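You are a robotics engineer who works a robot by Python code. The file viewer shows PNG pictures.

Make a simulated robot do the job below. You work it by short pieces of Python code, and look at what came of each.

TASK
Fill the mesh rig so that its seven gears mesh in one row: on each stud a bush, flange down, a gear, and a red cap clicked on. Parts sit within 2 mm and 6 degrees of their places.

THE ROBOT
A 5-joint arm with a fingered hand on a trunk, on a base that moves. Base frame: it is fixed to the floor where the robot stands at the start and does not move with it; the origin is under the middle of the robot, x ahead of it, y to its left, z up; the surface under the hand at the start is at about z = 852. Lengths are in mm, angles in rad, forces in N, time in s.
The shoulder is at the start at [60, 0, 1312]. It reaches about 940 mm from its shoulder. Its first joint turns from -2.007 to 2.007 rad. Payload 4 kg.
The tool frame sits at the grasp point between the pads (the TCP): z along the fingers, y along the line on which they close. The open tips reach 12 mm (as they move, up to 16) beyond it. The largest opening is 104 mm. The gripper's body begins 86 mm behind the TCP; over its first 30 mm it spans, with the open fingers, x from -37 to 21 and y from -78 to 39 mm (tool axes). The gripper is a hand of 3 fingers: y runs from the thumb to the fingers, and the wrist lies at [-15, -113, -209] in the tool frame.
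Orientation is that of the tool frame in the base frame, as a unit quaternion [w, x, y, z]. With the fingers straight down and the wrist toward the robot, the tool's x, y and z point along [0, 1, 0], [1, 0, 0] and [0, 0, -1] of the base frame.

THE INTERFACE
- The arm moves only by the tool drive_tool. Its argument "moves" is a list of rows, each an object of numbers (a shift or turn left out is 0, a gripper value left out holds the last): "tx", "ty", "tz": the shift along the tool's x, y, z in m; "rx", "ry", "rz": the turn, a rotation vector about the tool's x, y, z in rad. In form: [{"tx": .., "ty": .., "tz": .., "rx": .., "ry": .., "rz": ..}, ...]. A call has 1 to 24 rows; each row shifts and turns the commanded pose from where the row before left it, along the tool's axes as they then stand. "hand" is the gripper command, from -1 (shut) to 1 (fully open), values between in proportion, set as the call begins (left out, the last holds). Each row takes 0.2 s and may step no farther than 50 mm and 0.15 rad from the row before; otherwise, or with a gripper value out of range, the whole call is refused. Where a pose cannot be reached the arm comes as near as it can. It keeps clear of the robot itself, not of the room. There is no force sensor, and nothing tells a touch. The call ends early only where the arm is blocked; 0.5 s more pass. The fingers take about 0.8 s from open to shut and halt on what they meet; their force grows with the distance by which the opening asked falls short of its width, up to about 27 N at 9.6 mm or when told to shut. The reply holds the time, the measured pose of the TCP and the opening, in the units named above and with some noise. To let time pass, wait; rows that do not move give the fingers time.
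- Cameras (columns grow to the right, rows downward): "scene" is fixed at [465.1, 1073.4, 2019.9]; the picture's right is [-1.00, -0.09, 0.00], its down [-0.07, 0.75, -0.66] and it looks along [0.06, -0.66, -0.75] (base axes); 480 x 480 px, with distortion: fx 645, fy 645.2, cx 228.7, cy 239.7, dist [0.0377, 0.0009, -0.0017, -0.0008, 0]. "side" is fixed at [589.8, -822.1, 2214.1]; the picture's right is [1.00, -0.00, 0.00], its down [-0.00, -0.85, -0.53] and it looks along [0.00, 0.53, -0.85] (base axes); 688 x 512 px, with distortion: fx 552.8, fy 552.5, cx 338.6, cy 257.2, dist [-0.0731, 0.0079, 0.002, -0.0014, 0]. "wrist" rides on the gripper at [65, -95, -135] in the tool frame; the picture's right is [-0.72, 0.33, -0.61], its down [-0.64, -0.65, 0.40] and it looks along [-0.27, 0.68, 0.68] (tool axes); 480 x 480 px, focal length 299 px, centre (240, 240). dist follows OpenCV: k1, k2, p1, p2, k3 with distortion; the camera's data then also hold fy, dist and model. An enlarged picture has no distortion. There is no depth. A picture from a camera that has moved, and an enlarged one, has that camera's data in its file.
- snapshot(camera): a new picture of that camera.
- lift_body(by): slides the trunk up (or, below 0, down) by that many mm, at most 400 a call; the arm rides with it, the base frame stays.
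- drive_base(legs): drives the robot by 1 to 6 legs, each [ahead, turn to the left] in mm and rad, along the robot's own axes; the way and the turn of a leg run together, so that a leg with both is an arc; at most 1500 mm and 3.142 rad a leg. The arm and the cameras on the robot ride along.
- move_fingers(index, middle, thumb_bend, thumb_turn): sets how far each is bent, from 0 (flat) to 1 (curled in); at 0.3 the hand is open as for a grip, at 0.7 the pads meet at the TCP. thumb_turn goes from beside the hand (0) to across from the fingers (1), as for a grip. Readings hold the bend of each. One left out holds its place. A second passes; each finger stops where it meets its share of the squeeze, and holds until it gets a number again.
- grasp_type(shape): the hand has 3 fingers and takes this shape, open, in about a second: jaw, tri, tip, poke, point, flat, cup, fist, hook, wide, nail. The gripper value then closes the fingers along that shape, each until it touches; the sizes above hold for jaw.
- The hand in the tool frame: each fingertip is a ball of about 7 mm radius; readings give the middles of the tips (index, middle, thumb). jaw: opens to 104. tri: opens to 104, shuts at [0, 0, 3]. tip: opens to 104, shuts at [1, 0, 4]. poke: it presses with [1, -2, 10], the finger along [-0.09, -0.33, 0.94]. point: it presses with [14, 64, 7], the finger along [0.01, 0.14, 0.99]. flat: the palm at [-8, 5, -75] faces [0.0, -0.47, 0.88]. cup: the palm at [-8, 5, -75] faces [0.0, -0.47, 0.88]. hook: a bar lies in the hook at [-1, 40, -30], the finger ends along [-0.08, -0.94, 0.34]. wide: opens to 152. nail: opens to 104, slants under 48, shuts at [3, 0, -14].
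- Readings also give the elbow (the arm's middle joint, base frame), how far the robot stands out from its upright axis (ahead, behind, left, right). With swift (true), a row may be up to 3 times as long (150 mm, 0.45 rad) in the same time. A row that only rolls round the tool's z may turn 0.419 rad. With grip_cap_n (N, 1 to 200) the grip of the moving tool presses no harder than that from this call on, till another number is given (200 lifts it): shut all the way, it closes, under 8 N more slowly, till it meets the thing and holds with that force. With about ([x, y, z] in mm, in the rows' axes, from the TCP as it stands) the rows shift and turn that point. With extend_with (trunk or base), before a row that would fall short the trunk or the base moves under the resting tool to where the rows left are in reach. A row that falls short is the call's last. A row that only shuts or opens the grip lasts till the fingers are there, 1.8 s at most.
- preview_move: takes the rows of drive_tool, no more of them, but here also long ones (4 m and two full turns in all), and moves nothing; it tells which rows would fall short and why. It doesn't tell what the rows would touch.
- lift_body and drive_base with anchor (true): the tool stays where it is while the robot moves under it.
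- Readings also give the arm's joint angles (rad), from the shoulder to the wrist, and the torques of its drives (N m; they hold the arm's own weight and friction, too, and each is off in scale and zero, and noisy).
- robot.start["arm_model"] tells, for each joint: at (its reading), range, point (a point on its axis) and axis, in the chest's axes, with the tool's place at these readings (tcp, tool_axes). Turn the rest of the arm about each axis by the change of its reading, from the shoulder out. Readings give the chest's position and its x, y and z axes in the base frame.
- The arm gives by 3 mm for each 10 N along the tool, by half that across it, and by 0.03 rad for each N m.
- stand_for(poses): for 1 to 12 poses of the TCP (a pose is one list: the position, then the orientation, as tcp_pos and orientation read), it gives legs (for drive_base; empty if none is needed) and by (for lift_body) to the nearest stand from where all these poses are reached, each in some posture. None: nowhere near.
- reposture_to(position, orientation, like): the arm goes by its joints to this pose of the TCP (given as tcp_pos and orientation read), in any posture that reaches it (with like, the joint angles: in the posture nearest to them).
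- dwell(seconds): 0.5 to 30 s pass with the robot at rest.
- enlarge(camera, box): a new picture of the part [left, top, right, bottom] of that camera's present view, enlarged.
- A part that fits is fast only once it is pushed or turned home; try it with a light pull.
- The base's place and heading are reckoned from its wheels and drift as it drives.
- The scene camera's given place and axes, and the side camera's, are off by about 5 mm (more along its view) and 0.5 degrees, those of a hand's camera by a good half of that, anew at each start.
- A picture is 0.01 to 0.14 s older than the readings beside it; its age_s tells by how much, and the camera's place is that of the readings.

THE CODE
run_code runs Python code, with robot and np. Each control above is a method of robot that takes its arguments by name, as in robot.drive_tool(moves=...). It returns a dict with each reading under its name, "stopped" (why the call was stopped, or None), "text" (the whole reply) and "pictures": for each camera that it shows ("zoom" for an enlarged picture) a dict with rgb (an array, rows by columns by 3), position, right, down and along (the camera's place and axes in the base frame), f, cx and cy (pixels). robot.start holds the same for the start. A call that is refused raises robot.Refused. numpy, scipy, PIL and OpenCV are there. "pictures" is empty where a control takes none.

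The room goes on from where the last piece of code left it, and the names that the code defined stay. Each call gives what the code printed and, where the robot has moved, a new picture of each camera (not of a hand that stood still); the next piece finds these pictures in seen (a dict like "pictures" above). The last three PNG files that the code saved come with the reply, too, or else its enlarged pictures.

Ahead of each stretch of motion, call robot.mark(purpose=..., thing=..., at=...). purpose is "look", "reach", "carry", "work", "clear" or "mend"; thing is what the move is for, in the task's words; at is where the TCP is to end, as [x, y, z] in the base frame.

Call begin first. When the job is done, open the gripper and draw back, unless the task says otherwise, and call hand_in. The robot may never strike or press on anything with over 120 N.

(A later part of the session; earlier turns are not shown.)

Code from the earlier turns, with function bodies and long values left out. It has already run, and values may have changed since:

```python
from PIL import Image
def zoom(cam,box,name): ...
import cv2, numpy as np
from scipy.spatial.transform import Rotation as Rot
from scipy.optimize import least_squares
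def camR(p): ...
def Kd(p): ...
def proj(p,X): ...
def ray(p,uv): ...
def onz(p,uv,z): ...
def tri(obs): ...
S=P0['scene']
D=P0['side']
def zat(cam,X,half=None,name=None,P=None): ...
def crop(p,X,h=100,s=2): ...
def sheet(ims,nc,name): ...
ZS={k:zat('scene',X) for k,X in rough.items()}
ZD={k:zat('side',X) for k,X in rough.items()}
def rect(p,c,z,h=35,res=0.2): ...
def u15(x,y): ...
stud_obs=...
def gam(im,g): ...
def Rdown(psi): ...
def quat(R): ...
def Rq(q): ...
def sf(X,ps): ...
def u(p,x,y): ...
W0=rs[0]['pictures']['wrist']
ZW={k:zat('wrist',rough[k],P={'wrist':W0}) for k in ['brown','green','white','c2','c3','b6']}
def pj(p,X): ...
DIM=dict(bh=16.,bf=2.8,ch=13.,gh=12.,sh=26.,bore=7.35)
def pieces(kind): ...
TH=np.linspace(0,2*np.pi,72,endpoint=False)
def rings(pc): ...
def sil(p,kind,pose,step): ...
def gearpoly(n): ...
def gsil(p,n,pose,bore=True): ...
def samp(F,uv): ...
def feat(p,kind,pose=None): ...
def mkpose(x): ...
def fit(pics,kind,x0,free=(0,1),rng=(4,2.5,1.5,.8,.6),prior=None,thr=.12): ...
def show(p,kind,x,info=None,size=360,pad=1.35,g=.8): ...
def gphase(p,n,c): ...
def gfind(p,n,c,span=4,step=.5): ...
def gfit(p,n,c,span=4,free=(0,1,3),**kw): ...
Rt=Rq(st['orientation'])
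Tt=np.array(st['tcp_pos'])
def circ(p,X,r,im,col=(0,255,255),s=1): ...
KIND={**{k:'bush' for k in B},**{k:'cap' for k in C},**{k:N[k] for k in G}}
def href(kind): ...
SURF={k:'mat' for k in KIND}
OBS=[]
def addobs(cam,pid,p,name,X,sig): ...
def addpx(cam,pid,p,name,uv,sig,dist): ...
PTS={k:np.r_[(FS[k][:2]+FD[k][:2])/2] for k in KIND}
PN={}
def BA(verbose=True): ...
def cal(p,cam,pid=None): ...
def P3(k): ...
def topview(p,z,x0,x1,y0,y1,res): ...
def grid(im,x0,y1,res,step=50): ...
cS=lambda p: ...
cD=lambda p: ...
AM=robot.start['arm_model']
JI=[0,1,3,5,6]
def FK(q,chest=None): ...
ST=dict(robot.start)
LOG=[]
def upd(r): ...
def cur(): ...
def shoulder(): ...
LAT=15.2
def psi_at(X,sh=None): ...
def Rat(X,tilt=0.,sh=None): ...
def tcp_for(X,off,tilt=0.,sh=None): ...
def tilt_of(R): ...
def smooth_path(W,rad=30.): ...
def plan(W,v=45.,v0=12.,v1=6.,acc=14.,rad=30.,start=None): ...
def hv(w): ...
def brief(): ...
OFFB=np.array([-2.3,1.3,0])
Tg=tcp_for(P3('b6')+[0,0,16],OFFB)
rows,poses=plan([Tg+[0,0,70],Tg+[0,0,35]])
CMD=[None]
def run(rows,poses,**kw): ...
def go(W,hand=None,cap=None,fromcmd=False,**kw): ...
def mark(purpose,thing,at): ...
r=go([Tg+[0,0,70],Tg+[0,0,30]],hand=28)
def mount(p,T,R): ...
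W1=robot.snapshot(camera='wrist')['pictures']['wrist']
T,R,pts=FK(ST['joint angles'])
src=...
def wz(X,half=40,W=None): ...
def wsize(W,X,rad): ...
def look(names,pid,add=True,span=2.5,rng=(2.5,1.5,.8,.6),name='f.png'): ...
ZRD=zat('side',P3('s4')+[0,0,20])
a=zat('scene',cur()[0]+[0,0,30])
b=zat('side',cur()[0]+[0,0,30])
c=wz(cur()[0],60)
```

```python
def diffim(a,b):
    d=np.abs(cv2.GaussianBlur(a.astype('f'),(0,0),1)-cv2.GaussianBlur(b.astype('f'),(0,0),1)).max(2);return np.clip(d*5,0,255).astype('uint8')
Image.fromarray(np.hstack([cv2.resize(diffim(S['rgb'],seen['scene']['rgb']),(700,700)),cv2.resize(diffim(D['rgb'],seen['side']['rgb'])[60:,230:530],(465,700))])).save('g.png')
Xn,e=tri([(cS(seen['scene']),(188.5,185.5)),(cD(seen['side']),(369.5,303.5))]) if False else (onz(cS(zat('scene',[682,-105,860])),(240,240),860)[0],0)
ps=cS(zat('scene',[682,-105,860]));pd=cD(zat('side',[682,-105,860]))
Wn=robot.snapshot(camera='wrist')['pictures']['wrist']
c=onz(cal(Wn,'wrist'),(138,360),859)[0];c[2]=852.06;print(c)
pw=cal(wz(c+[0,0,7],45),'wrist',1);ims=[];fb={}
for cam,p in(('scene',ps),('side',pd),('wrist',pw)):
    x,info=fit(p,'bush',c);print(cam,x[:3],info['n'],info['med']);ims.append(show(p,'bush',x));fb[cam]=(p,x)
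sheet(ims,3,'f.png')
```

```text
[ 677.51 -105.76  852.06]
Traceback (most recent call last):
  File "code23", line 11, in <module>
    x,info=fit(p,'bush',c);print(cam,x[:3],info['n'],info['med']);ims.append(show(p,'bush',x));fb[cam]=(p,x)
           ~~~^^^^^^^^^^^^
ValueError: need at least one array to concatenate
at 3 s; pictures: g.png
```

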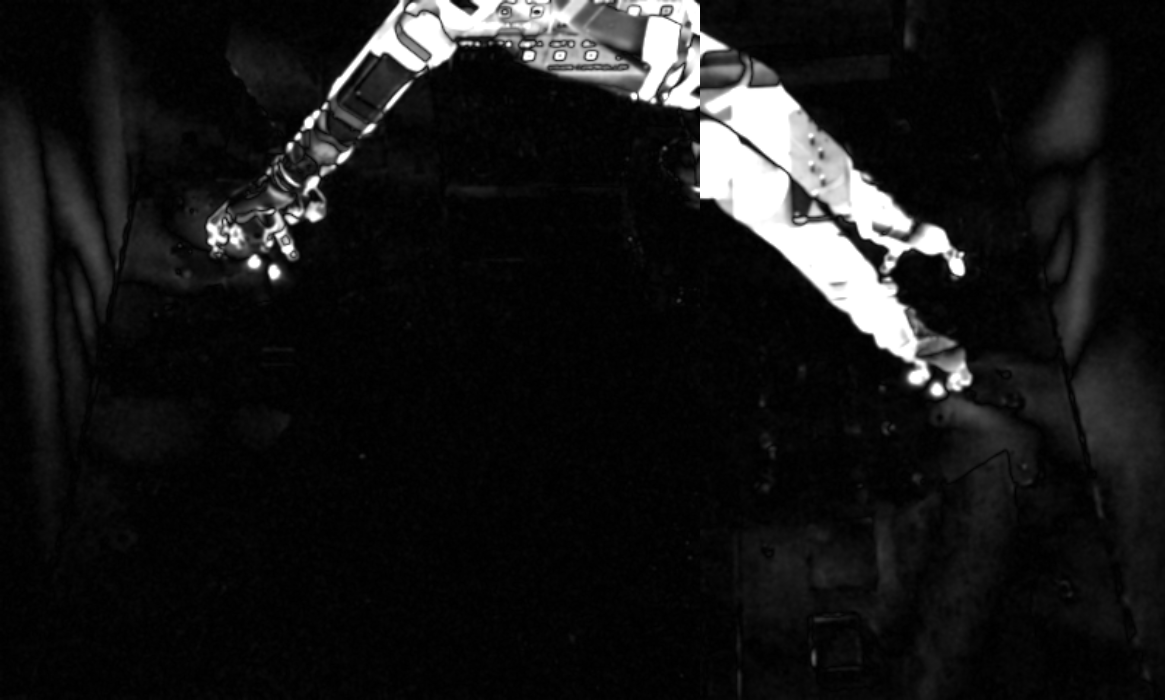

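```python
sheet([show(p,'bush',c,pad=4,size=450) for p in (ps,pd,pw)],3,'f.png')
Sn=robot.snapshot(camera='scene')['pictures']['scene'];Wn=robot.snapshot(camera='wrist')['pictures']['wrist']
sheet([Image.fromarray(Sn['rgb']),Image.fromarray(Wn['rgb'])],2,'g.png')
```

```text
at 3 s; pictures: f.png, g.png
```

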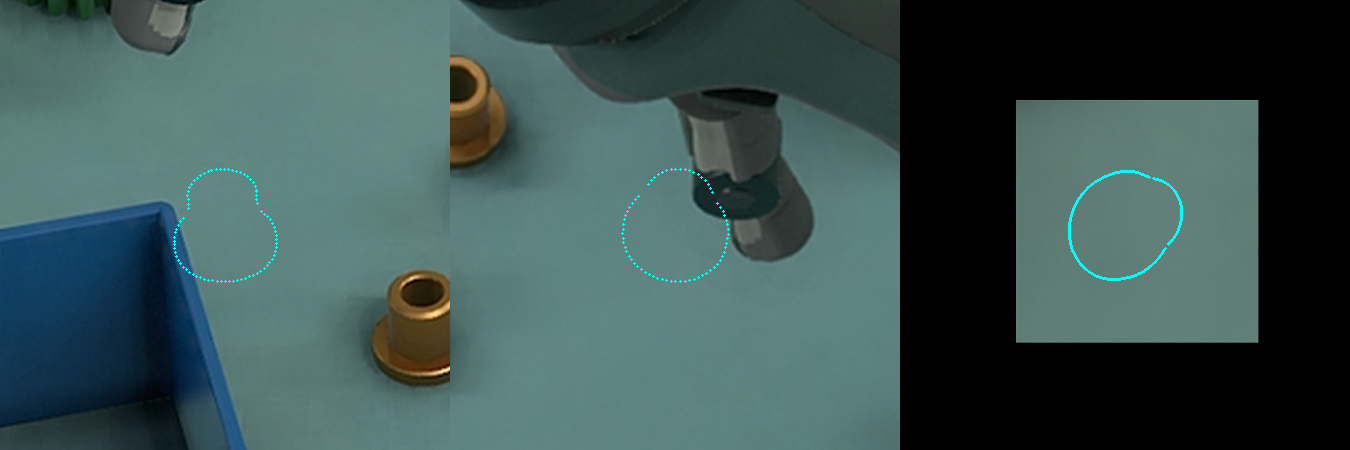

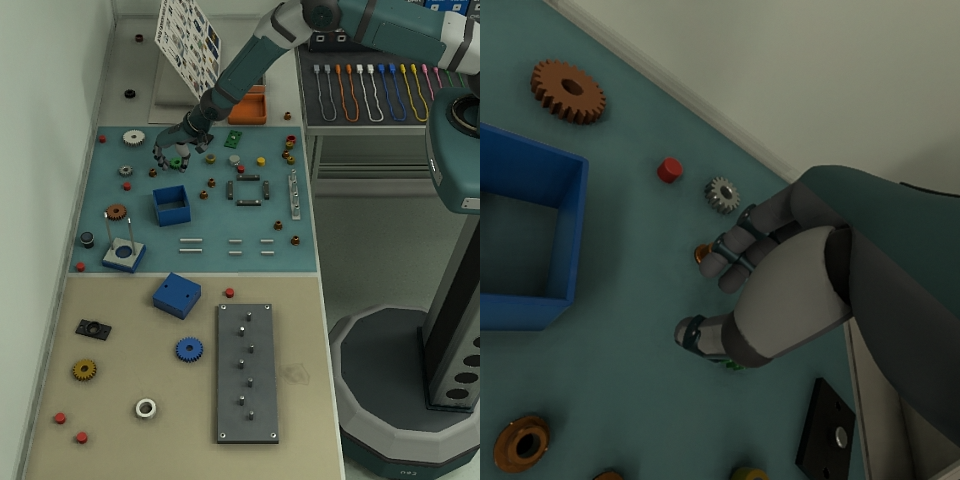

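```python
import time
c=onz(cal(Sn,'scene'),(203.5,194.5),860)[0];c[2]=852.06;print(c)
for rep in range(2):
    ps=cS(zat('scene',c));pd=cD(zat('side',c));pw=cal(wz(c+[0,0,7],45),'wrist',1);ims=[];fb={}
    for cam,p in(('scene',ps),('side',pd),('wrist',pw)):
        x,info=fit(p,'bush',c);print(cam,x[:3],info['n'],info['med']);ims.append(show(p,'bush',x));fb[cam]=(p,x)
    time.sleep(.5)
sheet(ims,3,'f.png')
```

```text
[633.92 -79.65 852.06]
scene [633.57 -80.12 852.06] [(108, 108)] 0.081
side [633.46 -79.61 852.06] [(92, 92)] 0.132
wrist [633.92 -79.64 852.06] [(229, 229)] 0.101
scene [633.57 -80.12 852.06] [(108, 108)] 0.083
side [633.44 -79.6  852.06] [(92, 92)] 0.132
wrist [633.92 -79.64 852.06] [(229, 229)] 0.102
at 3 s; pictures: f.png
```

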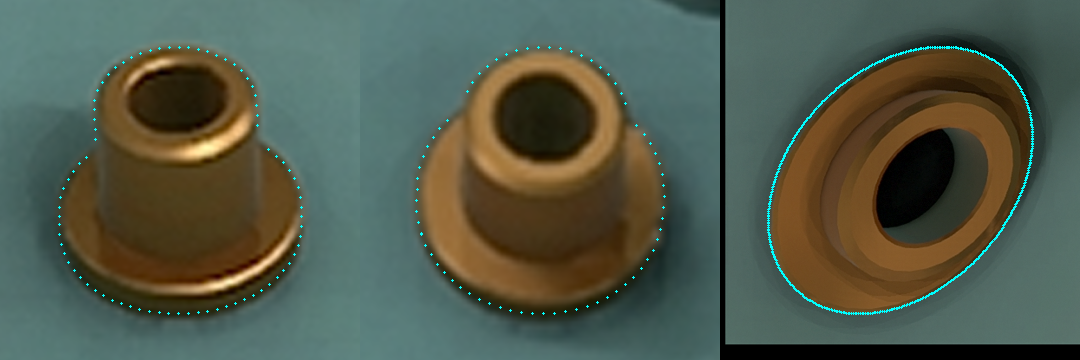

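```python
OBS[:]=[(o[:4]+('b6old',)+o[5:]) if o[4]=='b6' else o for o in OBS]
KIND['b6old']='bush';SURF['b6old']='mat';PTS['b6old']=PTS['b6'].copy();PTS['b6']=fb['wrist'][1][:2].copy()
for cam,(p,x) in fb.items(): addobs(cam,1 if cam=='wrist' else 0,p,'b6',x[:3]+[0,0,7],.25)
_feat=feat
def feat(p,kind,pose=None):
    if kind!='studtop': return _feat(p,kind,pose)
    a=cv2.GaussianBlur(p['rgb'].astype('f'),(0,0),0.7).mean(2);R,t=pose
    bg=np.median(samp(a,pj(p,np.c_[7*np.cos(TH),7*np.sin(TH),np.full(len(TH),DIM['sh'])]+t)))
    return np.clip((a-bg*.85)/(bg*.35),0,1)
ST_=['s%d'%i for i in range(1,8)]
OBS[:]=[o for o in OBS if o[4] not in ST_]
ims=[]
for cam in('scene','side'):
    for i,k in enumerate(ST_):
        p=cal(stud_obs[i][0] if cam=='scene' else ZRD,cam)
        c=P3(k) if cam=='scene' else onz(p,np.array([(625,846),(674,733),(591,627),(660,521),(590,416),(643,311),(573,237)][i])/2,P3(k)[2]+25.4)[0]-[0,0,25.4]
        x,info=fit(p,'studtop',c,rng=(1,.7,.6));ims.append(show(p,'studtop',x,size=200,pad=1.8))
        addobs(cam,0,p,k,x[:3]+[0,0,href('studtop')],.25)
sheet(ims,7,'f.png')
sd=BA()
Sxy=np.array([PTS[k] for k in ST_]);print(Sxy,np.linalg.norm(np.diff(Sxy,axis=0),axis=1));print(P3('b7'),sd['b7'],PN)
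```

```text
scene [ 5.46  0.72  1.7  -2.4  -4.77 -1.59] +- [2.66 1.44 3.79 0.79 1.54 1.84]
side [-4.13  2.71 -5.3   8.03  6.    2.39] +- [2.62 1.44 3.74 0.86 1.68 2.11]
wrist [-0.25  1.16  1.01  2.    3.47 -0.28] +- [0.56 0.66 0.79 2.41 2.01 2.04]
{'mat': (np.float64(851.26), np.float64(0.79)), 'table': (np.float64(848.96), np.float64(0.87)), 'tan': (np.float64(850.68), np.float64(0.85)), 'plate': (np.float64(866.61), np.float64(0.83))}
rms 0.79 bad []
[[491.84 295.42]
 [503.6  334.83]
 [480.52 372.64]
 [498.15 410.91]
 [477.95 450.27]
 [491.38 490.16]
 [471.15 518.88]] [41.12 44.3  42.14 44.24 42.1  35.12]
[ 776.39 -148.3   851.26] [0.7  0.72] {0: array([-0.04,  0.05,  0.08, -0.3 , -0.22, -0.39]), 1: array([ 0.13, -0.03, -0.12,  0.51,  1.32,  0.38])}
at 3 s; pictures: f.png
```

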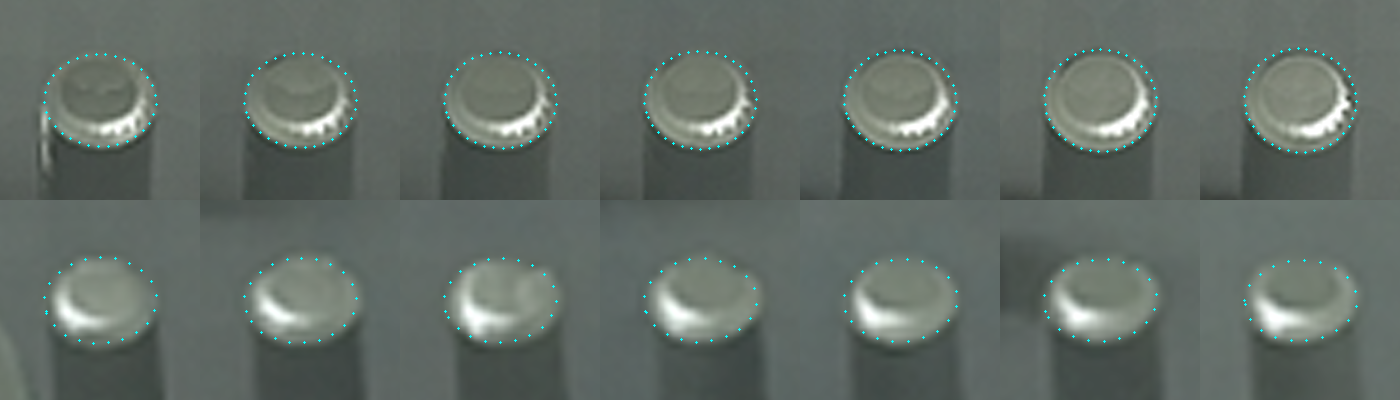

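```python
src=r'''
MOUNT=np.array([64.4,-94.3,-135.9]);MR=np.array([[-0.7195,0.325,-0.614],[-0.640,-0.6535,0.404],[-0.270,0.6835,0.678]])
u_,s_,vt_=np.linalg.svd(MR);MR=u_@vt_
def toolpose(p):
    p=p.get('nom',p);R=camR(p).T@MR;return p['position']-R@MOUNT,R
def wsnap(): return robot.snapshot(camera='wrist')['pictures']['wrist']
def rest(settle=.6):
    if settle: time.sleep(settle)
    return toolpose(wsnap())
def go(W,hand=None,cap=None,settle=.6,start=None,**kw):
    rows,poses=plan(W,start=start or rest(0),**kw);a={}
    if hand is not None: a['hand']=hv(hand)
    if cap is not None: a['grip_cap_n']=cap
    r=run(rows,poses,**a);T,R=rest(settle)
    print(len(rows),'rows; at',T,'err',T-poses[-1][0],np.degrees(Rot.from_matrix(poses[-1][1].T@R).as_rotvec()),'reading-cam',cur()[0]-T,'w',ST['width'],'t',ST['time_s']);return r
PID=[1]
def newpid(): PID[0]+=1;return PID[0]
'''
exec(src)
print(rest(0))
Tg=tcp_for(P3('b7')+[0,0,16],OFFB)
mark('reach','bush',Tg)
r=go([Tg+[0,0,32],Tg+[0,0,22]],hand=28,rad=12)
brief()
pid=newpid();o=look(['b7','brown','c2'],pid)
```

```text
(array([ 715.02, -130.72,  899.04]), array([[ 0.21,  0.98, -0.  ],
       [ 0.98, -0.21,  0.  ],
       [ 0.  , -0.  , -1.  ]]))
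4 rows; at [ 775.34 -145.82  889.93] err [-0.28 -0.05  0.67] [-0.08 -0.04 -0.21] reading-cam [-0.74  0.12  0.77] w 26.8 t 3.8
t 3.8 tcp [ 774.6 -145.7  890.7] tilt [ 0.02 -0.16] psi -12.66 w 26.8 tips [[6.3, 21.2, 3.9], [-11.4, 20.9, 3.0], [-0.3, -22.3, 2.9]] chest [-0.6, -0.2, 1311.5] stopped None
b7 [ 777.51 -147.8   851.26] 0.0 d [1.12 0.5 ] [(177, 204)] 0.105
brown [842.71   1.23 851.26] 5.8 d [0.79 1.52] [(198, 302)] 0.201
c2 [833.94 -90.87 851.26] 0.0 d [0.81 1.33] [(196, 196)] 0.093
at 4 s; pictures: scene, wrist, side, f.png
```

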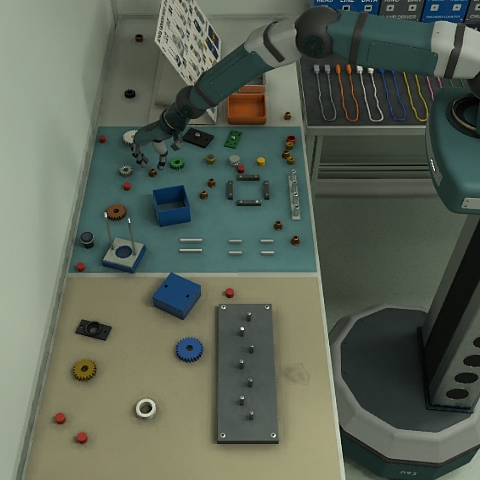

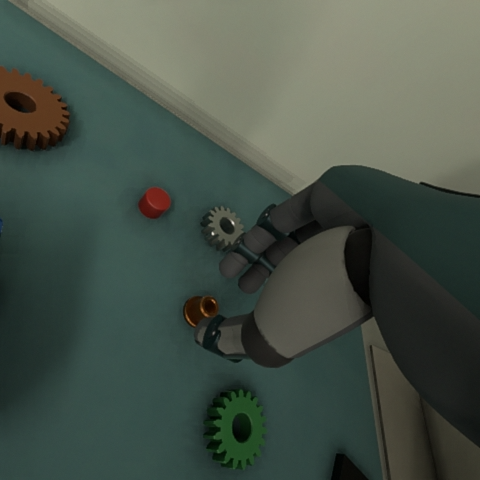

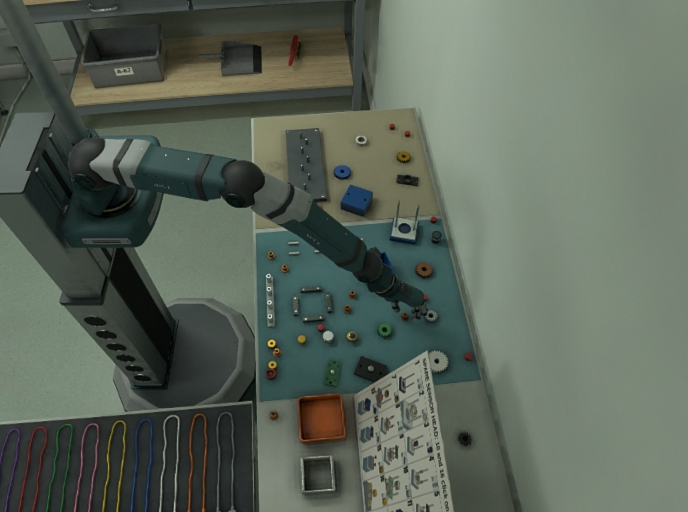

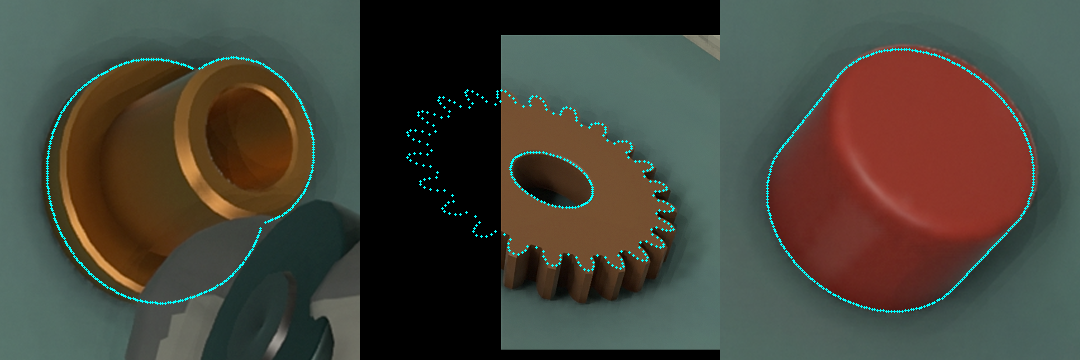

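```python
xb=o['b7'][1][:3]
Tg=tcp_for(xb+[0,0,15.3],OFFB)
r=go([Tg],settle=.3)
def grip(w=None,cap=None):
    a={} if cap is None else dict(grip_cap_n=cap)
    r=upd(robot.drive_tool(moves=[{'tx':0.}],hand=-1. if w is None else hv(w),**a));print('grip w',ST['width'],ST['bend'],ST['fingertips'],'t',ST['time_s'],ST['stopped']);return r
Tpre,Rpre=rest(0)
grip(cap=12)
Tg0,Rg0=rest(.3);print(Tg0)
def held(kind,loc,free=(0,1),rng=(2.5,1.5,.8,.6),pid=None,name='f.png',yaw=None,span=2,prior=None,tilt=(0,0)):
    W=wsnap();T,R=toolpose(W);c=T+R@np.array(loc,float);X=c+[0,0,href(kind)]
    p=cal(wz(X,wsize(W,X,kind+5 if not isinstance(kind,str) else 15),W),'wrist',pid)
    if isinstance(kind,str): x,info=fit(p,kind,np.r_[c,0,tilt],free=free,rng=rng,prior=prior)
    else: x,info=gfit(p,kind,c,span=span,free=free,prior=prior)
    l=R.T@(x[:3]-T);print('held',l,'world',x[:3],'ang',np.degrees(x[3:]),info['n'],info['med'])
    if name: show(p,kind,x,size=600).save(name)
    return l,x,p
loc=Rg0.T@(xb-Tg0);print(loc)
l,x,p=held('bush',loc)
```

```text
2 rows; at [ 777.59 -145.53  865.56] err [ 0.84 -0.26 -0.99] [-0.04 -0.01 -0.18] reading-cam [0.01 1.13 2.54] w 26.8 t 4.6
grip w 5.4 [0.69, 0.65, 0.68, 1.0] [[6.1, 7.8, 3.6], [-11.1, 12.1, 5.1], [0.1, -9.1, 2.1]] t 6.1 None
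[ 777.53 -145.78  865.77]
[-1.97  0.4  14.51]
held [-4.38  2.54 14.52] world [ 779.09 -150.6   851.26] ang [0. 0. 0.] [(38, 207)] 0.112
at 6 s; pictures: scene, wrist, side, f.png
```

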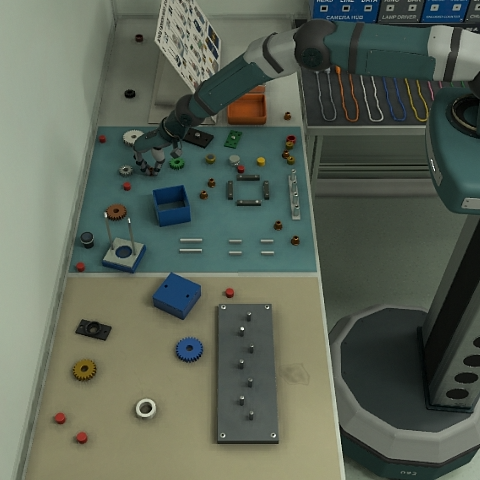

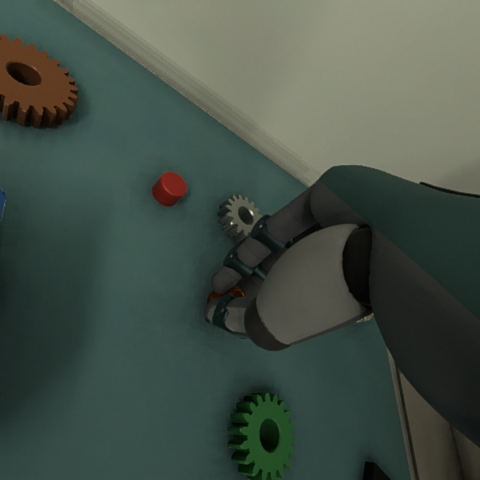

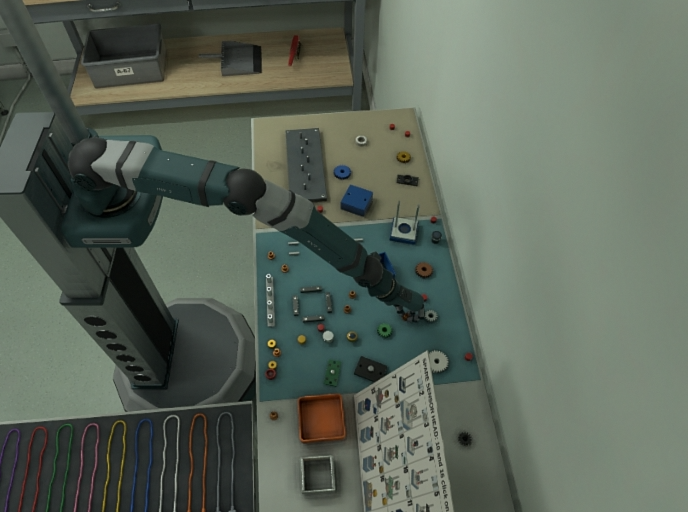

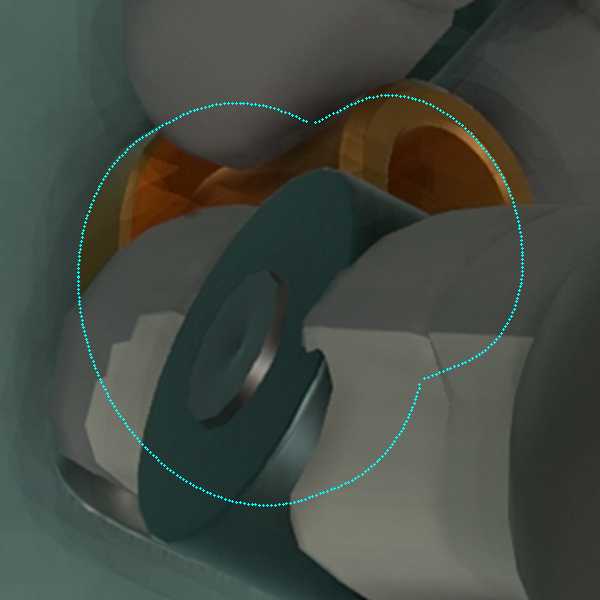

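```python
def views(X,kind=None,x=None,name='f.png',pid=None,size=460,pad=1.9,half=None):
    ps=cS(zat('scene',X));pd=cD(zat('side',X));W=wsnap();pw=cal(wz(X,half or wsize(W,X,20 if isinstance(kind,str) else kind+6),W),'wrist',pid)
    sheet([show(p,kind,x,size=size,pad=pad) for p in(ps,pd,pw)],3,name);return ps,pd,pw
ps,pd,pw=views(x[:3]+[0,0,8],'bush',x)
```

```text
at 6 s; pictures: f.png
```

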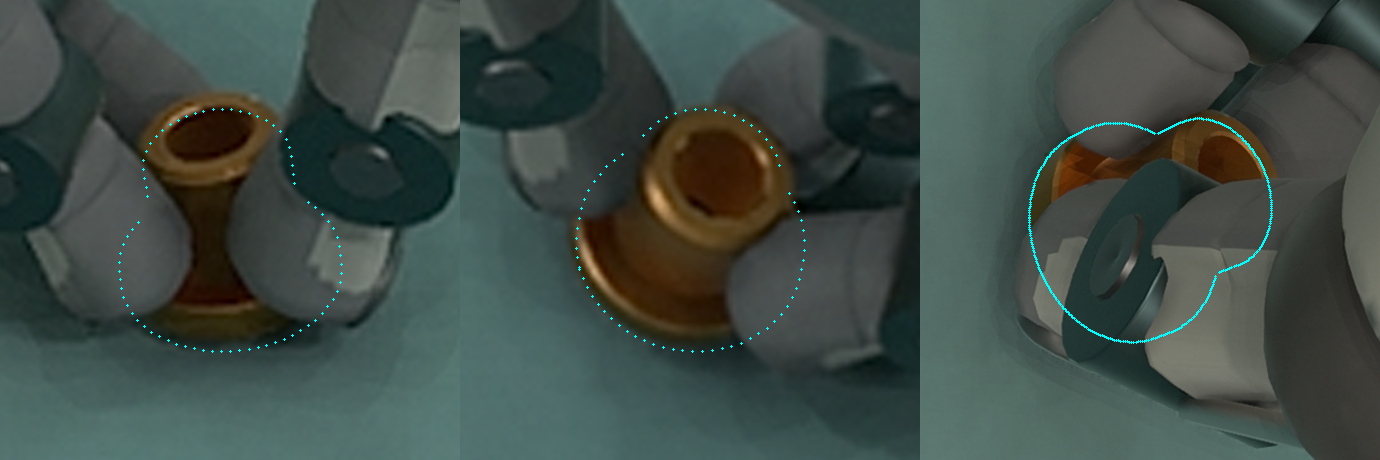

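```python
src=r'''
def capsules(T,R,tips=None):
    tips=np.array(ST['fingertips'] if tips is None else tips,float);out=[]
    for i,t in enumerate(tips):
        k=np.clip((abs(t[1])-10)/50,0,1)
        ch=[(0,0,0),(0,14-14*k,-15-6*k),(0,27-29*k,-37-8*k),(0,30-52*k,-80)] if i<2 else [(0,0,0),(0,-9+14*k,-17),(0,-18+30*k,-46),(0,-25+45*k,-85)]
        Pp=(t+np.array(ch,float))@R.T+T
        for j in range(3): out.append((Pp[j],Pp[j+1],([8.,8.8,9.5] if i<2 else [9.,11.,16.])[j]))
    return out
def occl(p,X,caps):
    o=np.array(p['position'],float);d=X-o;L=np.linalg.norm(d,axis=1);d/=L[:,None];m=np.zeros(len(X),bool)
    for a,b,r in caps:
        for s in np.linspace(0,1,12):
            c=a+(b-a)*s-o;t=d@c;m|=((c@c-t*t)<r*r)&(t<L+1.5)
    return m
def ringedge(p,r,z,pose,inward=False,part=None):
    R,t=pose;L=np.c_[r*np.cos(TH),r*np.sin(TH),np.full(len(TH),z)];q=pj(p,L@R.T+t)
    T2=np.roll(q,-1,0)-np.roll(q,1,0);n=np.c_[T2[:,1],-T2[:,0]];n/=np.linalg.norm(n,axis=1,keepdims=True);n*=np.sign(((q-q.mean(0))*n).sum(1))[:,None]
    return L,(-n if inward else n)
def edges(p,kind,pose,sc):
    c=p.setdefault('_F',{})
    if isinstance(kind,str):
        if kind not in c or kind=='studtop': c[kind]=feat(p,kind,pose)
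        E=[(*sil(p,kind,pose,max(1.5,.35*sc)),c[kind])]
        if kind=='bush' and p.get('bore',True):
            if 'lum' not in c: c['lum']=np.log(cv2.GaussianBlur(p['rgb'].astype('f'),(0,0),.8)[...,1]+8)
            E.append((*ringedge(p,DIM['bb'],DIM['bh']-.15,pose,True),c['lum']))
        return E
    return [(*gsil(p,kind,pose,p.get('bore',True)),feat(p,kind,pose))]
DIM['bb']=4.35
def fit(pics,kind,x0,free=(0,1),rng=(4,2.5,1.5,.8,.6),prior=None,thr=.12,caps=None,shift=None):
    """shift: sigma (mm) of a free picture shift per view (for cameras that are slightly off)"""
    if isinstance(pics,dict): pics=[pics]
    x=np.r_[np.array(x0,float),np.zeros(6-len(x0))];free=list(free);nf=len(free);sh=np.zeros((len(pics),2))
    for rg in rng:
        pose=mkpose(x);obs=[]
        for ip,p in enumerate(pics):
            sc=p['f']/((pose[1]-p['position'])@np.array(p['along']))
            for L,n,F in edges(p,kind,pose,sc):
                Xw=L@pose[0].T+pose[1]
                q=pj(p,Xw)+sh[ip]*sc;w=max(1.,.15*sc);k=max(rg*sc,2.5);s=np.arange(-k,k+.01,.25)
                U=q[:,None]+s[None,:,None]*n[:,None]
                g=samp(F,U-w*n[:,None])-samp(F,U+w*n[:,None]);gw=g*(1-.3*(s/k)**2)
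                j=gw.argmax(1);gm=g[np.arange(len(j)),j]
                ww=np.clip(g-.7*gm[:,None],0,None)*(np.abs(s[None]-s[j][:,None])<2*w+1);so=(ww*s).sum(1)/(ww.sum(1)+1e-9)
                H,W=F.shape;ok=(gm>thr)&(j>0)&(j<len(s)-1)&(q>3).all(1)&(q[:,0]<W-4)&(q[:,1]<H-4)
                if caps: ok&=~occl(p,Xw,caps)
                obs.append((p,L[ok],n[ok],(q+so[:,None]*n)[ok],sc,np.sqrt(np.clip(gm[ok],0,.6)/.6),len(ok),ip))
        def res(v):
            y=x.copy();y[free]=v[:nf];R,t=mkpose(y);s2=v[nf:].reshape(-1,2) if shift else sh
            r=[((pj(p,L@R.T+t)+s2[ip]*sc-e)*n).sum(1)/sc*wt for p,L,n,e,sc,wt,_,ip in obs if len(L)]
            if prior: r.append(np.array([(y[i]-m)/sg*.15 for i,(m,sg) in prior.items()]))
            if shift: r.append((s2/np.array(shift)[:,None]*.15).ravel())
            return np.concatenate(r+[np.zeros(1)])
        v0=np.r_[x[free],sh.ravel()] if shift else x[free]
        so=least_squares(res,v0,loss='cauchy',f_scale=max(.12,rg*.15),x_scale=[1 if i<3 else .05 for i in free]+[1]*(len(v0)-nf));x[free]=so.x[:nf]
        if shift: sh=so.x[nf:].reshape(-1,2)
    r=res(so.x);info=dict(n=[(len(o[1]),o[6]) for o in obs],med=round(float(np.median(np.abs(r))),3),obs=obs,sh=sh)
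    return x,info
def show(p,kind,x,info=None,size=360,pad=1.35,g=.8):
    pose=mkpose(np.r_[x,np.zeros(6-len(x))]);sc=p['f']/((pose[1]-p['position'])@np.array(p['along']))
    L=np.vstack([e[0] for e in edges(p,kind,pose,min(sc,5))])
    q=pj(p,L@pose[0].T+pose[1]);E=[]
    if info:
        for o in info['obs']:
            if o[0] is p: E.append(o[3]);ip=o[7]
        if E: q=q+info['sh'][ip]*sc
    c=(q.min(0)+q.max(0))/2;h=(q.max(0)-q.min(0)).max()/2*pad;s=size/2/h
    M=np.array([[s,0,size/2-s*c[0]],[0,s,size/2-s*c[1]]]);im=cv2.warpAffine(gam(p['rgb'],g),M,(size,size),flags=cv2.INTER_CUBIC)
    for u in q[::1 if len(q)<330 and sc<6 else 2]@M[:,:2].T+M[:,2]: cv2.circle(im,(int(round(u[0])),int(round(u[1]))),1,(0,255,255),-1)
    if E:
        for u in np.vstack(E)[::2]@M[:,:2].T+M[:,2]: im[int(np.clip(round(u[1]),0,size-1)),int(np.clip(round(u[0]),0,size-1))]=(255,0,255)
    return Image.fromarray(im)
'''
exec(src)
# check the bush model on free-standing bushes, with tilt free
for k in ['b3','b4','b5']:
    pp=[cS(ZS[k]),cD(ZD[k])];xx,info=fit(pp,'bush',P3(k),free=(0,1,2,4,5),rng=(1.5,1,.6,.6),shift=[.3,.3]);print(k,xx[:3]-P3(k),np.degrees(xx[4:]),info['med'])
caps=capsules(Tg0,Rg0)
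xx,info=fit([ps,pd,pw],'bush',np.r_[x[:3]+[-.3,1,.8],0,.12,.03],free=(0,1,2,4,5),rng=(2,1.5,1,.6,.6),caps=caps,shift=[.7,.7,.1])
print(xx[:3],np.degrees(xx[4:]),info['n'],info['med'],info['sh'])
sheet([show(p,'bush',xx,info,size=460,pad=1.6) for p in(ps,pd,pw)],3,'f.png')
```

```text
b3 [  0.29   7.98 -15.52] [ 0.18 -0.09] 0.072
b4 [ -0.45 -17.08 -18.44] [ 0.72 -0.24] 0.087
b5 [ -0.71 -13.09 -14.82] [ 0.57 -0.04] 0.088
[ 776.09 -147.66  855.51] [6.52 7.75] [(38, 107), (72, 72), (47, 92), (72, 72), (54, 209), (25, 72)] 0.088 [[-1.2   0.07]
 [ 1.77  2.9 ]
 [ 0.01  0.01]]
at 6 s; pictures: f.png
```

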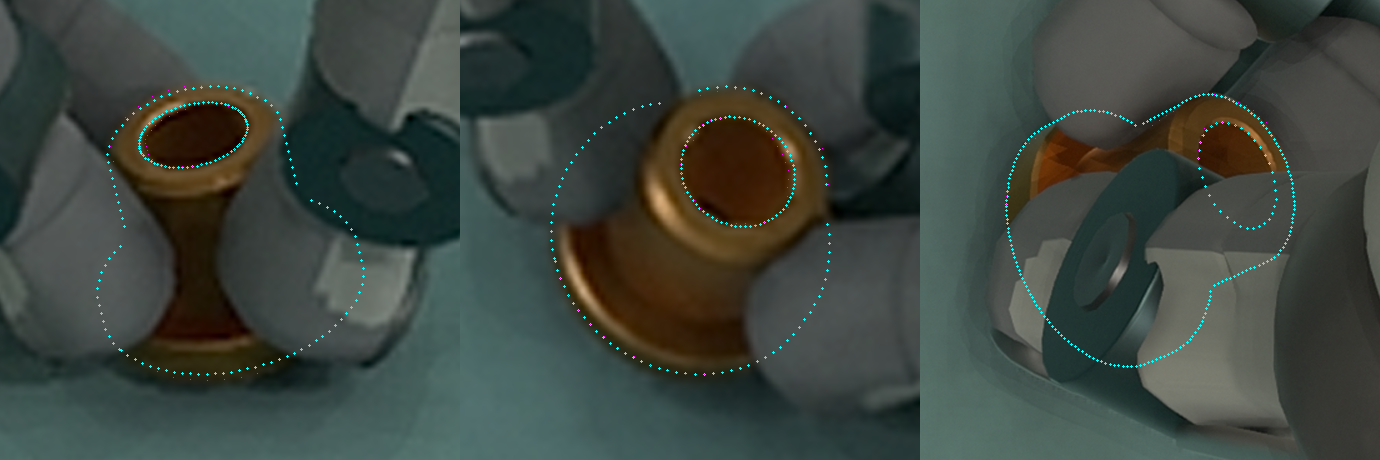

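```python
DIM.update(fr=10.5,sr=7.,cr=9.)
def pieces(kind):
    d=DIM
    if kind=='bush': return [[(d['fr']-.3,0),(d['fr'],.3),(d['fr'],d['bf']-.3),(d['fr']-.3,d['bf'])],[(d['sr'],d['bf']),(d['sr'],d['bh']-.9),(d['sr']-.9,d['bh'])]]
    if kind=='cap': return [[(d['cr']-.6,0),(d['cr']-.15,.2),(d['cr'],.7),(d['cr'],d['ch']-.7),(d['cr']-.15,d['ch']-.2),(d['cr']-.6,d['ch'])]]
    if kind=='studtop': return [[(4,d['sh']-1.3),(2.7,d['sh'])]]
ph=o['b7'][0];caph=capsules(*toolpose(ph),[[6.3,21.2,3.9],[-11.4,20.9,3],[0,-22.3,2.9]])
sets=[(ph,o['b7'][1],caph),(fb['wrist'][0],fb['wrist'][1],None),(cal(ZW['b6'],'wrist',0),P3('b6old'),None)]
def score(sets,kind):
    t=[]
    for p,x0,cp in sets:
        xx,info=fit(p,kind,x0[:3],rng=(1.2,.6,.5),caps=cp);t.append(info['med'])
    return np.array(t)
for key,vals in(('fr',[10.3,10.5,10.7]),('bh',[15.5,16,16.5,17]),('sr',[6.8,7,7.2]),('bb',[4.2,4.35,4.5]),('bf',[2,2.5,3])):
    sc_=[]
    for v in vals: DIM[key]=v;s=score(sets,'bush');sc_.append(s.mean());print(key,v,s)
    DIM[key]=vals[int(np.argmin(sc_))]
setc=[(o['c2'][0],o['c2'][1],None),(cal(ZW['c2'],'wrist',0),P3('c2'),None)]
for key,vals in(('ch',[12.5,13,13.5,14]),('cr',[8.8,9,9.2])):
    sc_=[]
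    for v in vals: DIM[key]=v;s=score(setc,'cap');sc_.append(s.mean());print(key,v,s)
    DIM[key]=vals[int(np.argmin(sc_))]
print(DIM)
ims=[]
for p,x0,cp in sets:
    xx,info=fit(p,'bush',x0[:3],rng=(1.2,.6,.5),caps=cp);ims.append(show(p,'bush',xx,info,size=460,pad=1.2))
sheet(ims,3,'f.png')
```

```text
fr 10.3 [0.08 0.05 0.11]
fr 10.5 [0.08 0.14 0.11]
fr 10.7 [0.11 0.1  0.11]
bh 15.5 [0.07 0.06 0.08]
bh 16 [0.08 0.05 0.11]
bh 16.5 [0.12 0.05 0.12]
bh 17 [0.06 0.05 0.07]
sr 6.8 [0.08 0.05 0.08]
sr 7 [0.06 0.05 0.07]
sr 7.2 [0.05 0.06 0.14]
bb 4.2 [0.06 0.06 0.06]
bb 4.35 [0.06 0.05 0.07]
bb 4.5 [0.07 0.05 0.1 ]
bf 2 [0.05 0.06 0.06]
bf 2.5 [0.05 0.06 0.06]
bf 3 [0.06 0.06 0.07]
ch 12.5 [0.04 0.07]
ch 13 [0.08 0.1 ]
ch 13.5 [0.08 0.07]
ch 14 [0.07 0.08]
cr 8.8 [0.05 0.03]
cr 9 [0.04 0.07]
cr 9.2 [0.19 0.17]
{'bh': 17, 'bf': 2, 'ch': 12.5, 'gh': 12.0, 'sh': 26.0, 'bore': 7.35, 'bb': 4.2, 'fr': 10.3, 'sr': 7, 'cr': 8.8}
at 6 s; pictures: f.png
```

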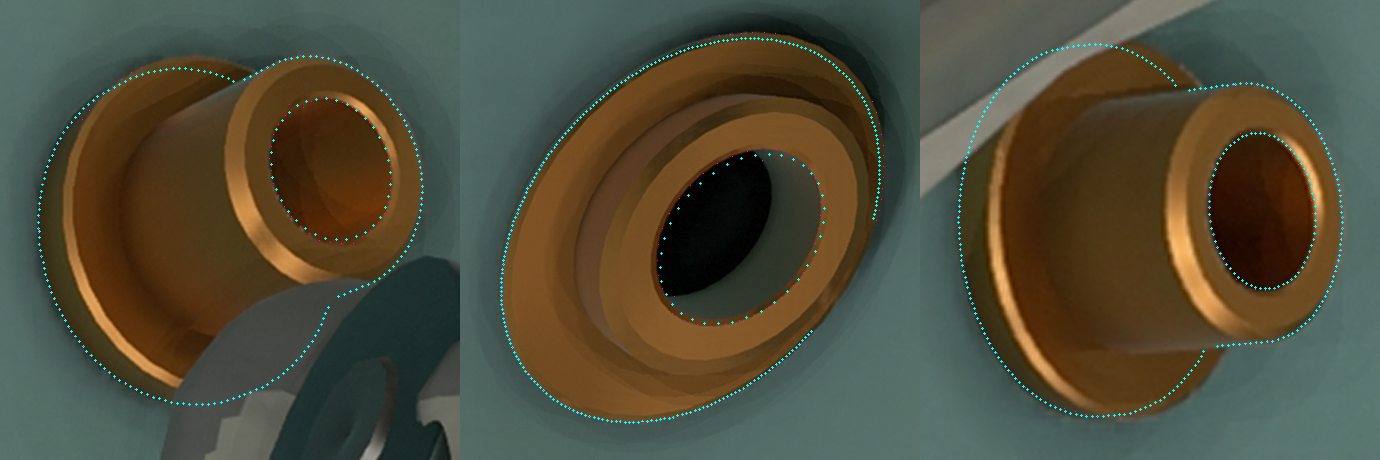

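```python
from scipy.spatial import cKDTree
DIM.update(fr=10.5,sr=7.,cr=9.,bh=16.5,bf=3.,bb=4.35,ch=13.)
def fitdims(sets,kind,keys):
    for it in range(2):
        data=[]
        for p,x0,cp in sets:
            xx,info=fit(p,kind,x0[:3],rng=(1.2,.8,.7),caps=cp);data.append((p,xx,info))
        def res(v):
            for k,a in zip(keys,v): DIM[k]=a
            r=[]
            for i,(p,xx,info) in enumerate(data):
                y=xx.copy();y[:2]+=v[len(keys)+2*i:len(keys)+2*i+2];pose=mkpose(y);sc=info['obs'][0][4]
                for (L,n,F),ob in zip(edges(p,kind,pose,1.),info['obs']):
                    q=pj(p,L@pose[0].T+pose[1]);j=cKDTree(q).query(ob[3])[1];r.append(((q[j]-ob[3])*n[j]).sum(1)/sc)
            return np.concatenate(r)
        v0=np.r_[[DIM[k] for k in keys],np.ones(2*len(sets))*.05]
        so=least_squares(res,v0,loss='cauchy',f_scale=.15,diff_step=None,jac=lambda v:np.array([(res(v+.05*e)-res(v-.05*e))/.1 for e in np.eye(len(v))]).T,max_nfev=12);rr=res(so.x)
        print({k:round(DIM[k],2) for k in keys},np.median(np.abs(rr)).round(3))
fitdims(sets,'bush',['fr','bf','bh','sr','bb'])
setc=[(o['c2'][0],o['c2'][1],None),(cS(ZS['c6']),P3('c6'),None),(cS(ZS['c5']),P3('c5'),None),(cS(ZS['c2']),P3('c2'),None)]
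fitdims(setc,'cap',['cr','ch'])
ims=[]
for p,x0,cp in sets:
    xx,info=fit(p,'bush',x0[:3],rng=(1.2,.6,.5),caps=cp);ims.append(show(p,'bush',xx,info,size=460,pad=1.2))
for p,x0,cp in setc[:3]:
    xx,info=fit(p,'cap',x0[:3],rng=(1.2,.6,.5),caps=cp);ims.append(show(p,'cap',xx,info,size=460,pad=1.2))
sheet(ims,3,'f.png')
```

```text
{'fr': np.float64(10.26), 'bf': np.float64(4.21), 'bh': np.float64(17.01), 'sr': np.float64(7.0), 'bb': np.float64(4.27)} 0.074
{'fr': np.float64(10.25), 'bf': np.float64(4.26), 'bh': np.float64(17.02), 'sr': np.float64(7.01), 'bb': np.float64(4.26)} 0.072
{'cr': np.float64(8.89), 'ch': np.float64(13.97)} 0.053
{'cr': np.float64(8.89), 'ch': np.float64(13.98)} 0.053
at 6 s; pictures: f.png
```

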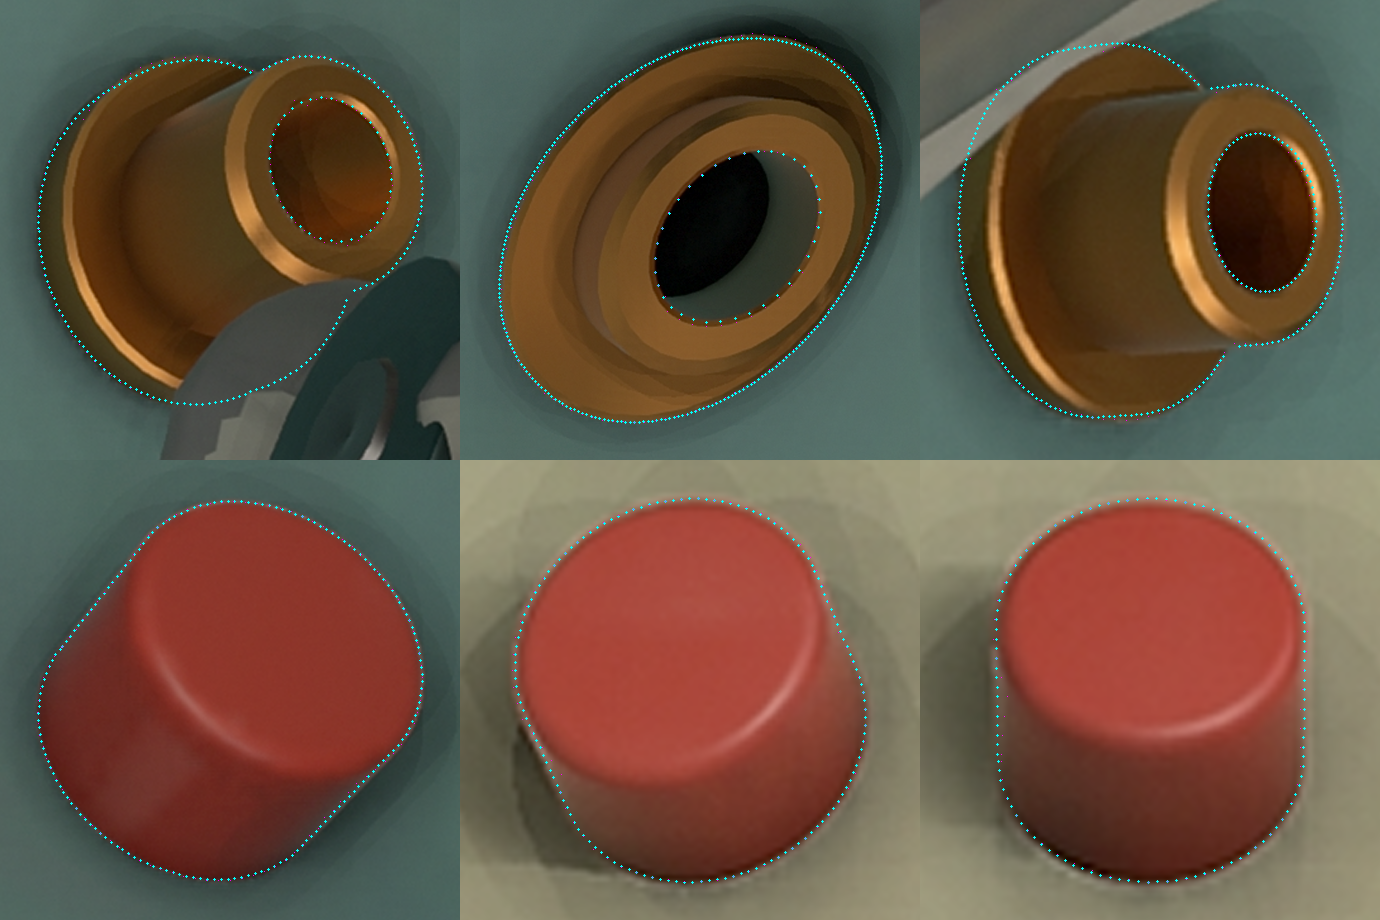

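```python
DIM.update(fr=10.3,bf=4.,bh=17.,sr=7.,bb=4.27,cr=8.92,ch=14.)
pg=cal(wz(P3('green')+[0,0,6],50),'wrist');xg,info=gfit(pg,18,P3('green'),span=2);print(xg,info['n'],info['med'])
def overlay(p,sets,cen,h,size=700):
    s=size/2/h;c=pj(p,cen)[0];M=np.array([[s,0,size/2-s*c[0]],[0,s,size/2-s*c[1]]]);im=cv2.warpAffine(gam(p['rgb'],.6),M,(size,size),flags=cv2.INTER_CUBIC)
    for X,col in sets:
        q=(pj(p,X)@M[:,:2].T+M[:,2]);cv2.polylines(im,[np.round(q*16).astype('int32')],True,col,1,cv2.LINE_AA,4)
    return Image.fromarray(im)
R_,t_=mkpose(xg);Lg=gearpoly(18)@R_.T+t_
pb=cS(ZS['blue']);xb_,info=gfit(pb,26,P3('blue'),span=2);R2,t2=mkpose(xb_);Lb=gearpoly(26)@R2.T+t2
sheet([overlay(pg,[(Lg,(0,255,255)),(Lg-[0,0,12],(255,255,0))],t_+[0,0,6],230),overlay(pb,[(Lb,(0,255,255)),(Lb-[0,0,12],(255,255,0))],t2+[0,0,6],90)],2,'f.png')
```

```text
[ 718.01 -189.54  851.26   -0.09    0.      0.  ] [(236, 252)] 0.14
at 6 s; pictures: f.png
```

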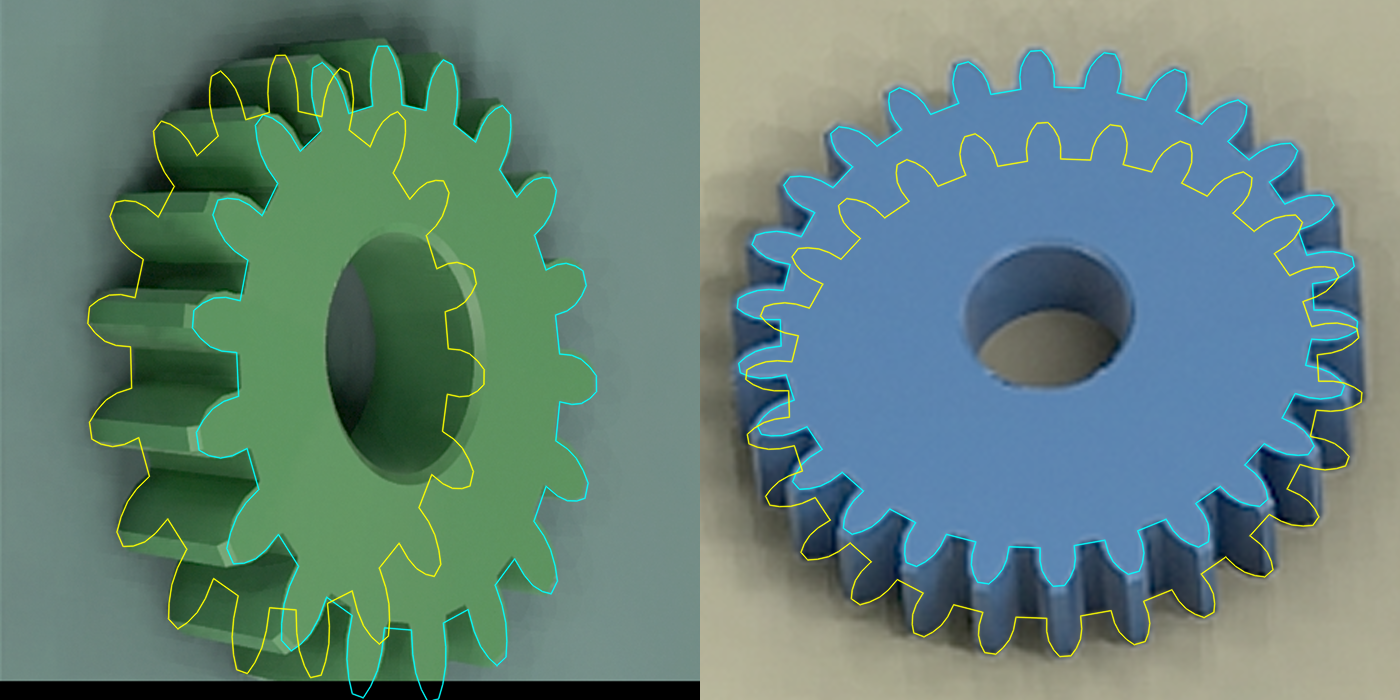

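```python
def href(kind): return {'bush':7.5,'cap':7.,'studtop':DIM['sh']-.65}.get(kind,DIM['gh'])
sd=BA()
mark('mend','bush',Tg0+[0,0,2])
r=go([Tg0+[.5,-.7,2.6]],hand=24,settle=.8)
brief()
T,R=rest(0);caps=capsules(T,R)
ps,pd,pw=views(P3('b7')+[0,0,8],'bush',P3('b7'))
xx,info=fit([ps,pd,pw],'bush',P3('b7'),free=(0,1,4,5),rng=(3,2,1.5,1,.6,.6),caps=caps,shift=[.15,.15,.01])
print(xx[:3],np.degrees(xx[4:]),info['n'],info['med'],info['sh'],'loc',R.T@(xx[:3]-T))
sheet([show(p,'bush',xx,info,size=460,pad=1.6) for p in(ps,pd,pw)],3,'f.png')
```

```text
scene [ 6.3  -0.49  5.08 -2.71 -5.46 -3.78] +- [2.52 1.41 3.32 0.79 1.43 1.68]
side [-2.38  3.12 -1.9   8.4   5.04  0.54] +- [2.52 1.43 3.24 0.85 1.64 1.92]
wrist [-0.23  1.6   1.41  3.61  2.88 -1.03] +- [0.53 0.61 0.76 2.24 1.92 1.92]
{'mat': (np.float64(851.48), np.float64(0.74)), 'table': (np.float64(849.24), np.float64(0.83)), 'tan': (np.float64(851.08), np.float64(0.81)), 'plate': (np.float64(867.3), np.float64(0.79))}
rms 0.67 bad []
1 rows; at [ 777.42 -146.2   868.59] err [-0.61  0.28  0.23] [0.19 0.22 0.09] reading-cam [-0.52  1.6   1.21] w 11.1 t 6.8
t 6.8 tcp [ 776.9 -144.6  869.8] tilt [-0.04  0.32] psi -12.91 w 11.1 tips [[6.6, 11.5, 4.3], [-11.0, 14.9, 5.5], [-0.2, -11.2, 2.6]] chest [-0.6, -0.2, 1311.4] stopped None
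[ 778.6  -151.57  851.48] [0.46 0.09] [(58, 106), (72, 72), (59, 93), (72, 72), (64, 208), (27, 72)] 0.092 [[-0.59  0.34]
 [ 0.53 -0.6 ]
 [ 0.    0.  ]] loc [-5.04  2.37 17.09]
at 7 s; pictures: scene, wrist, side, f.png
```

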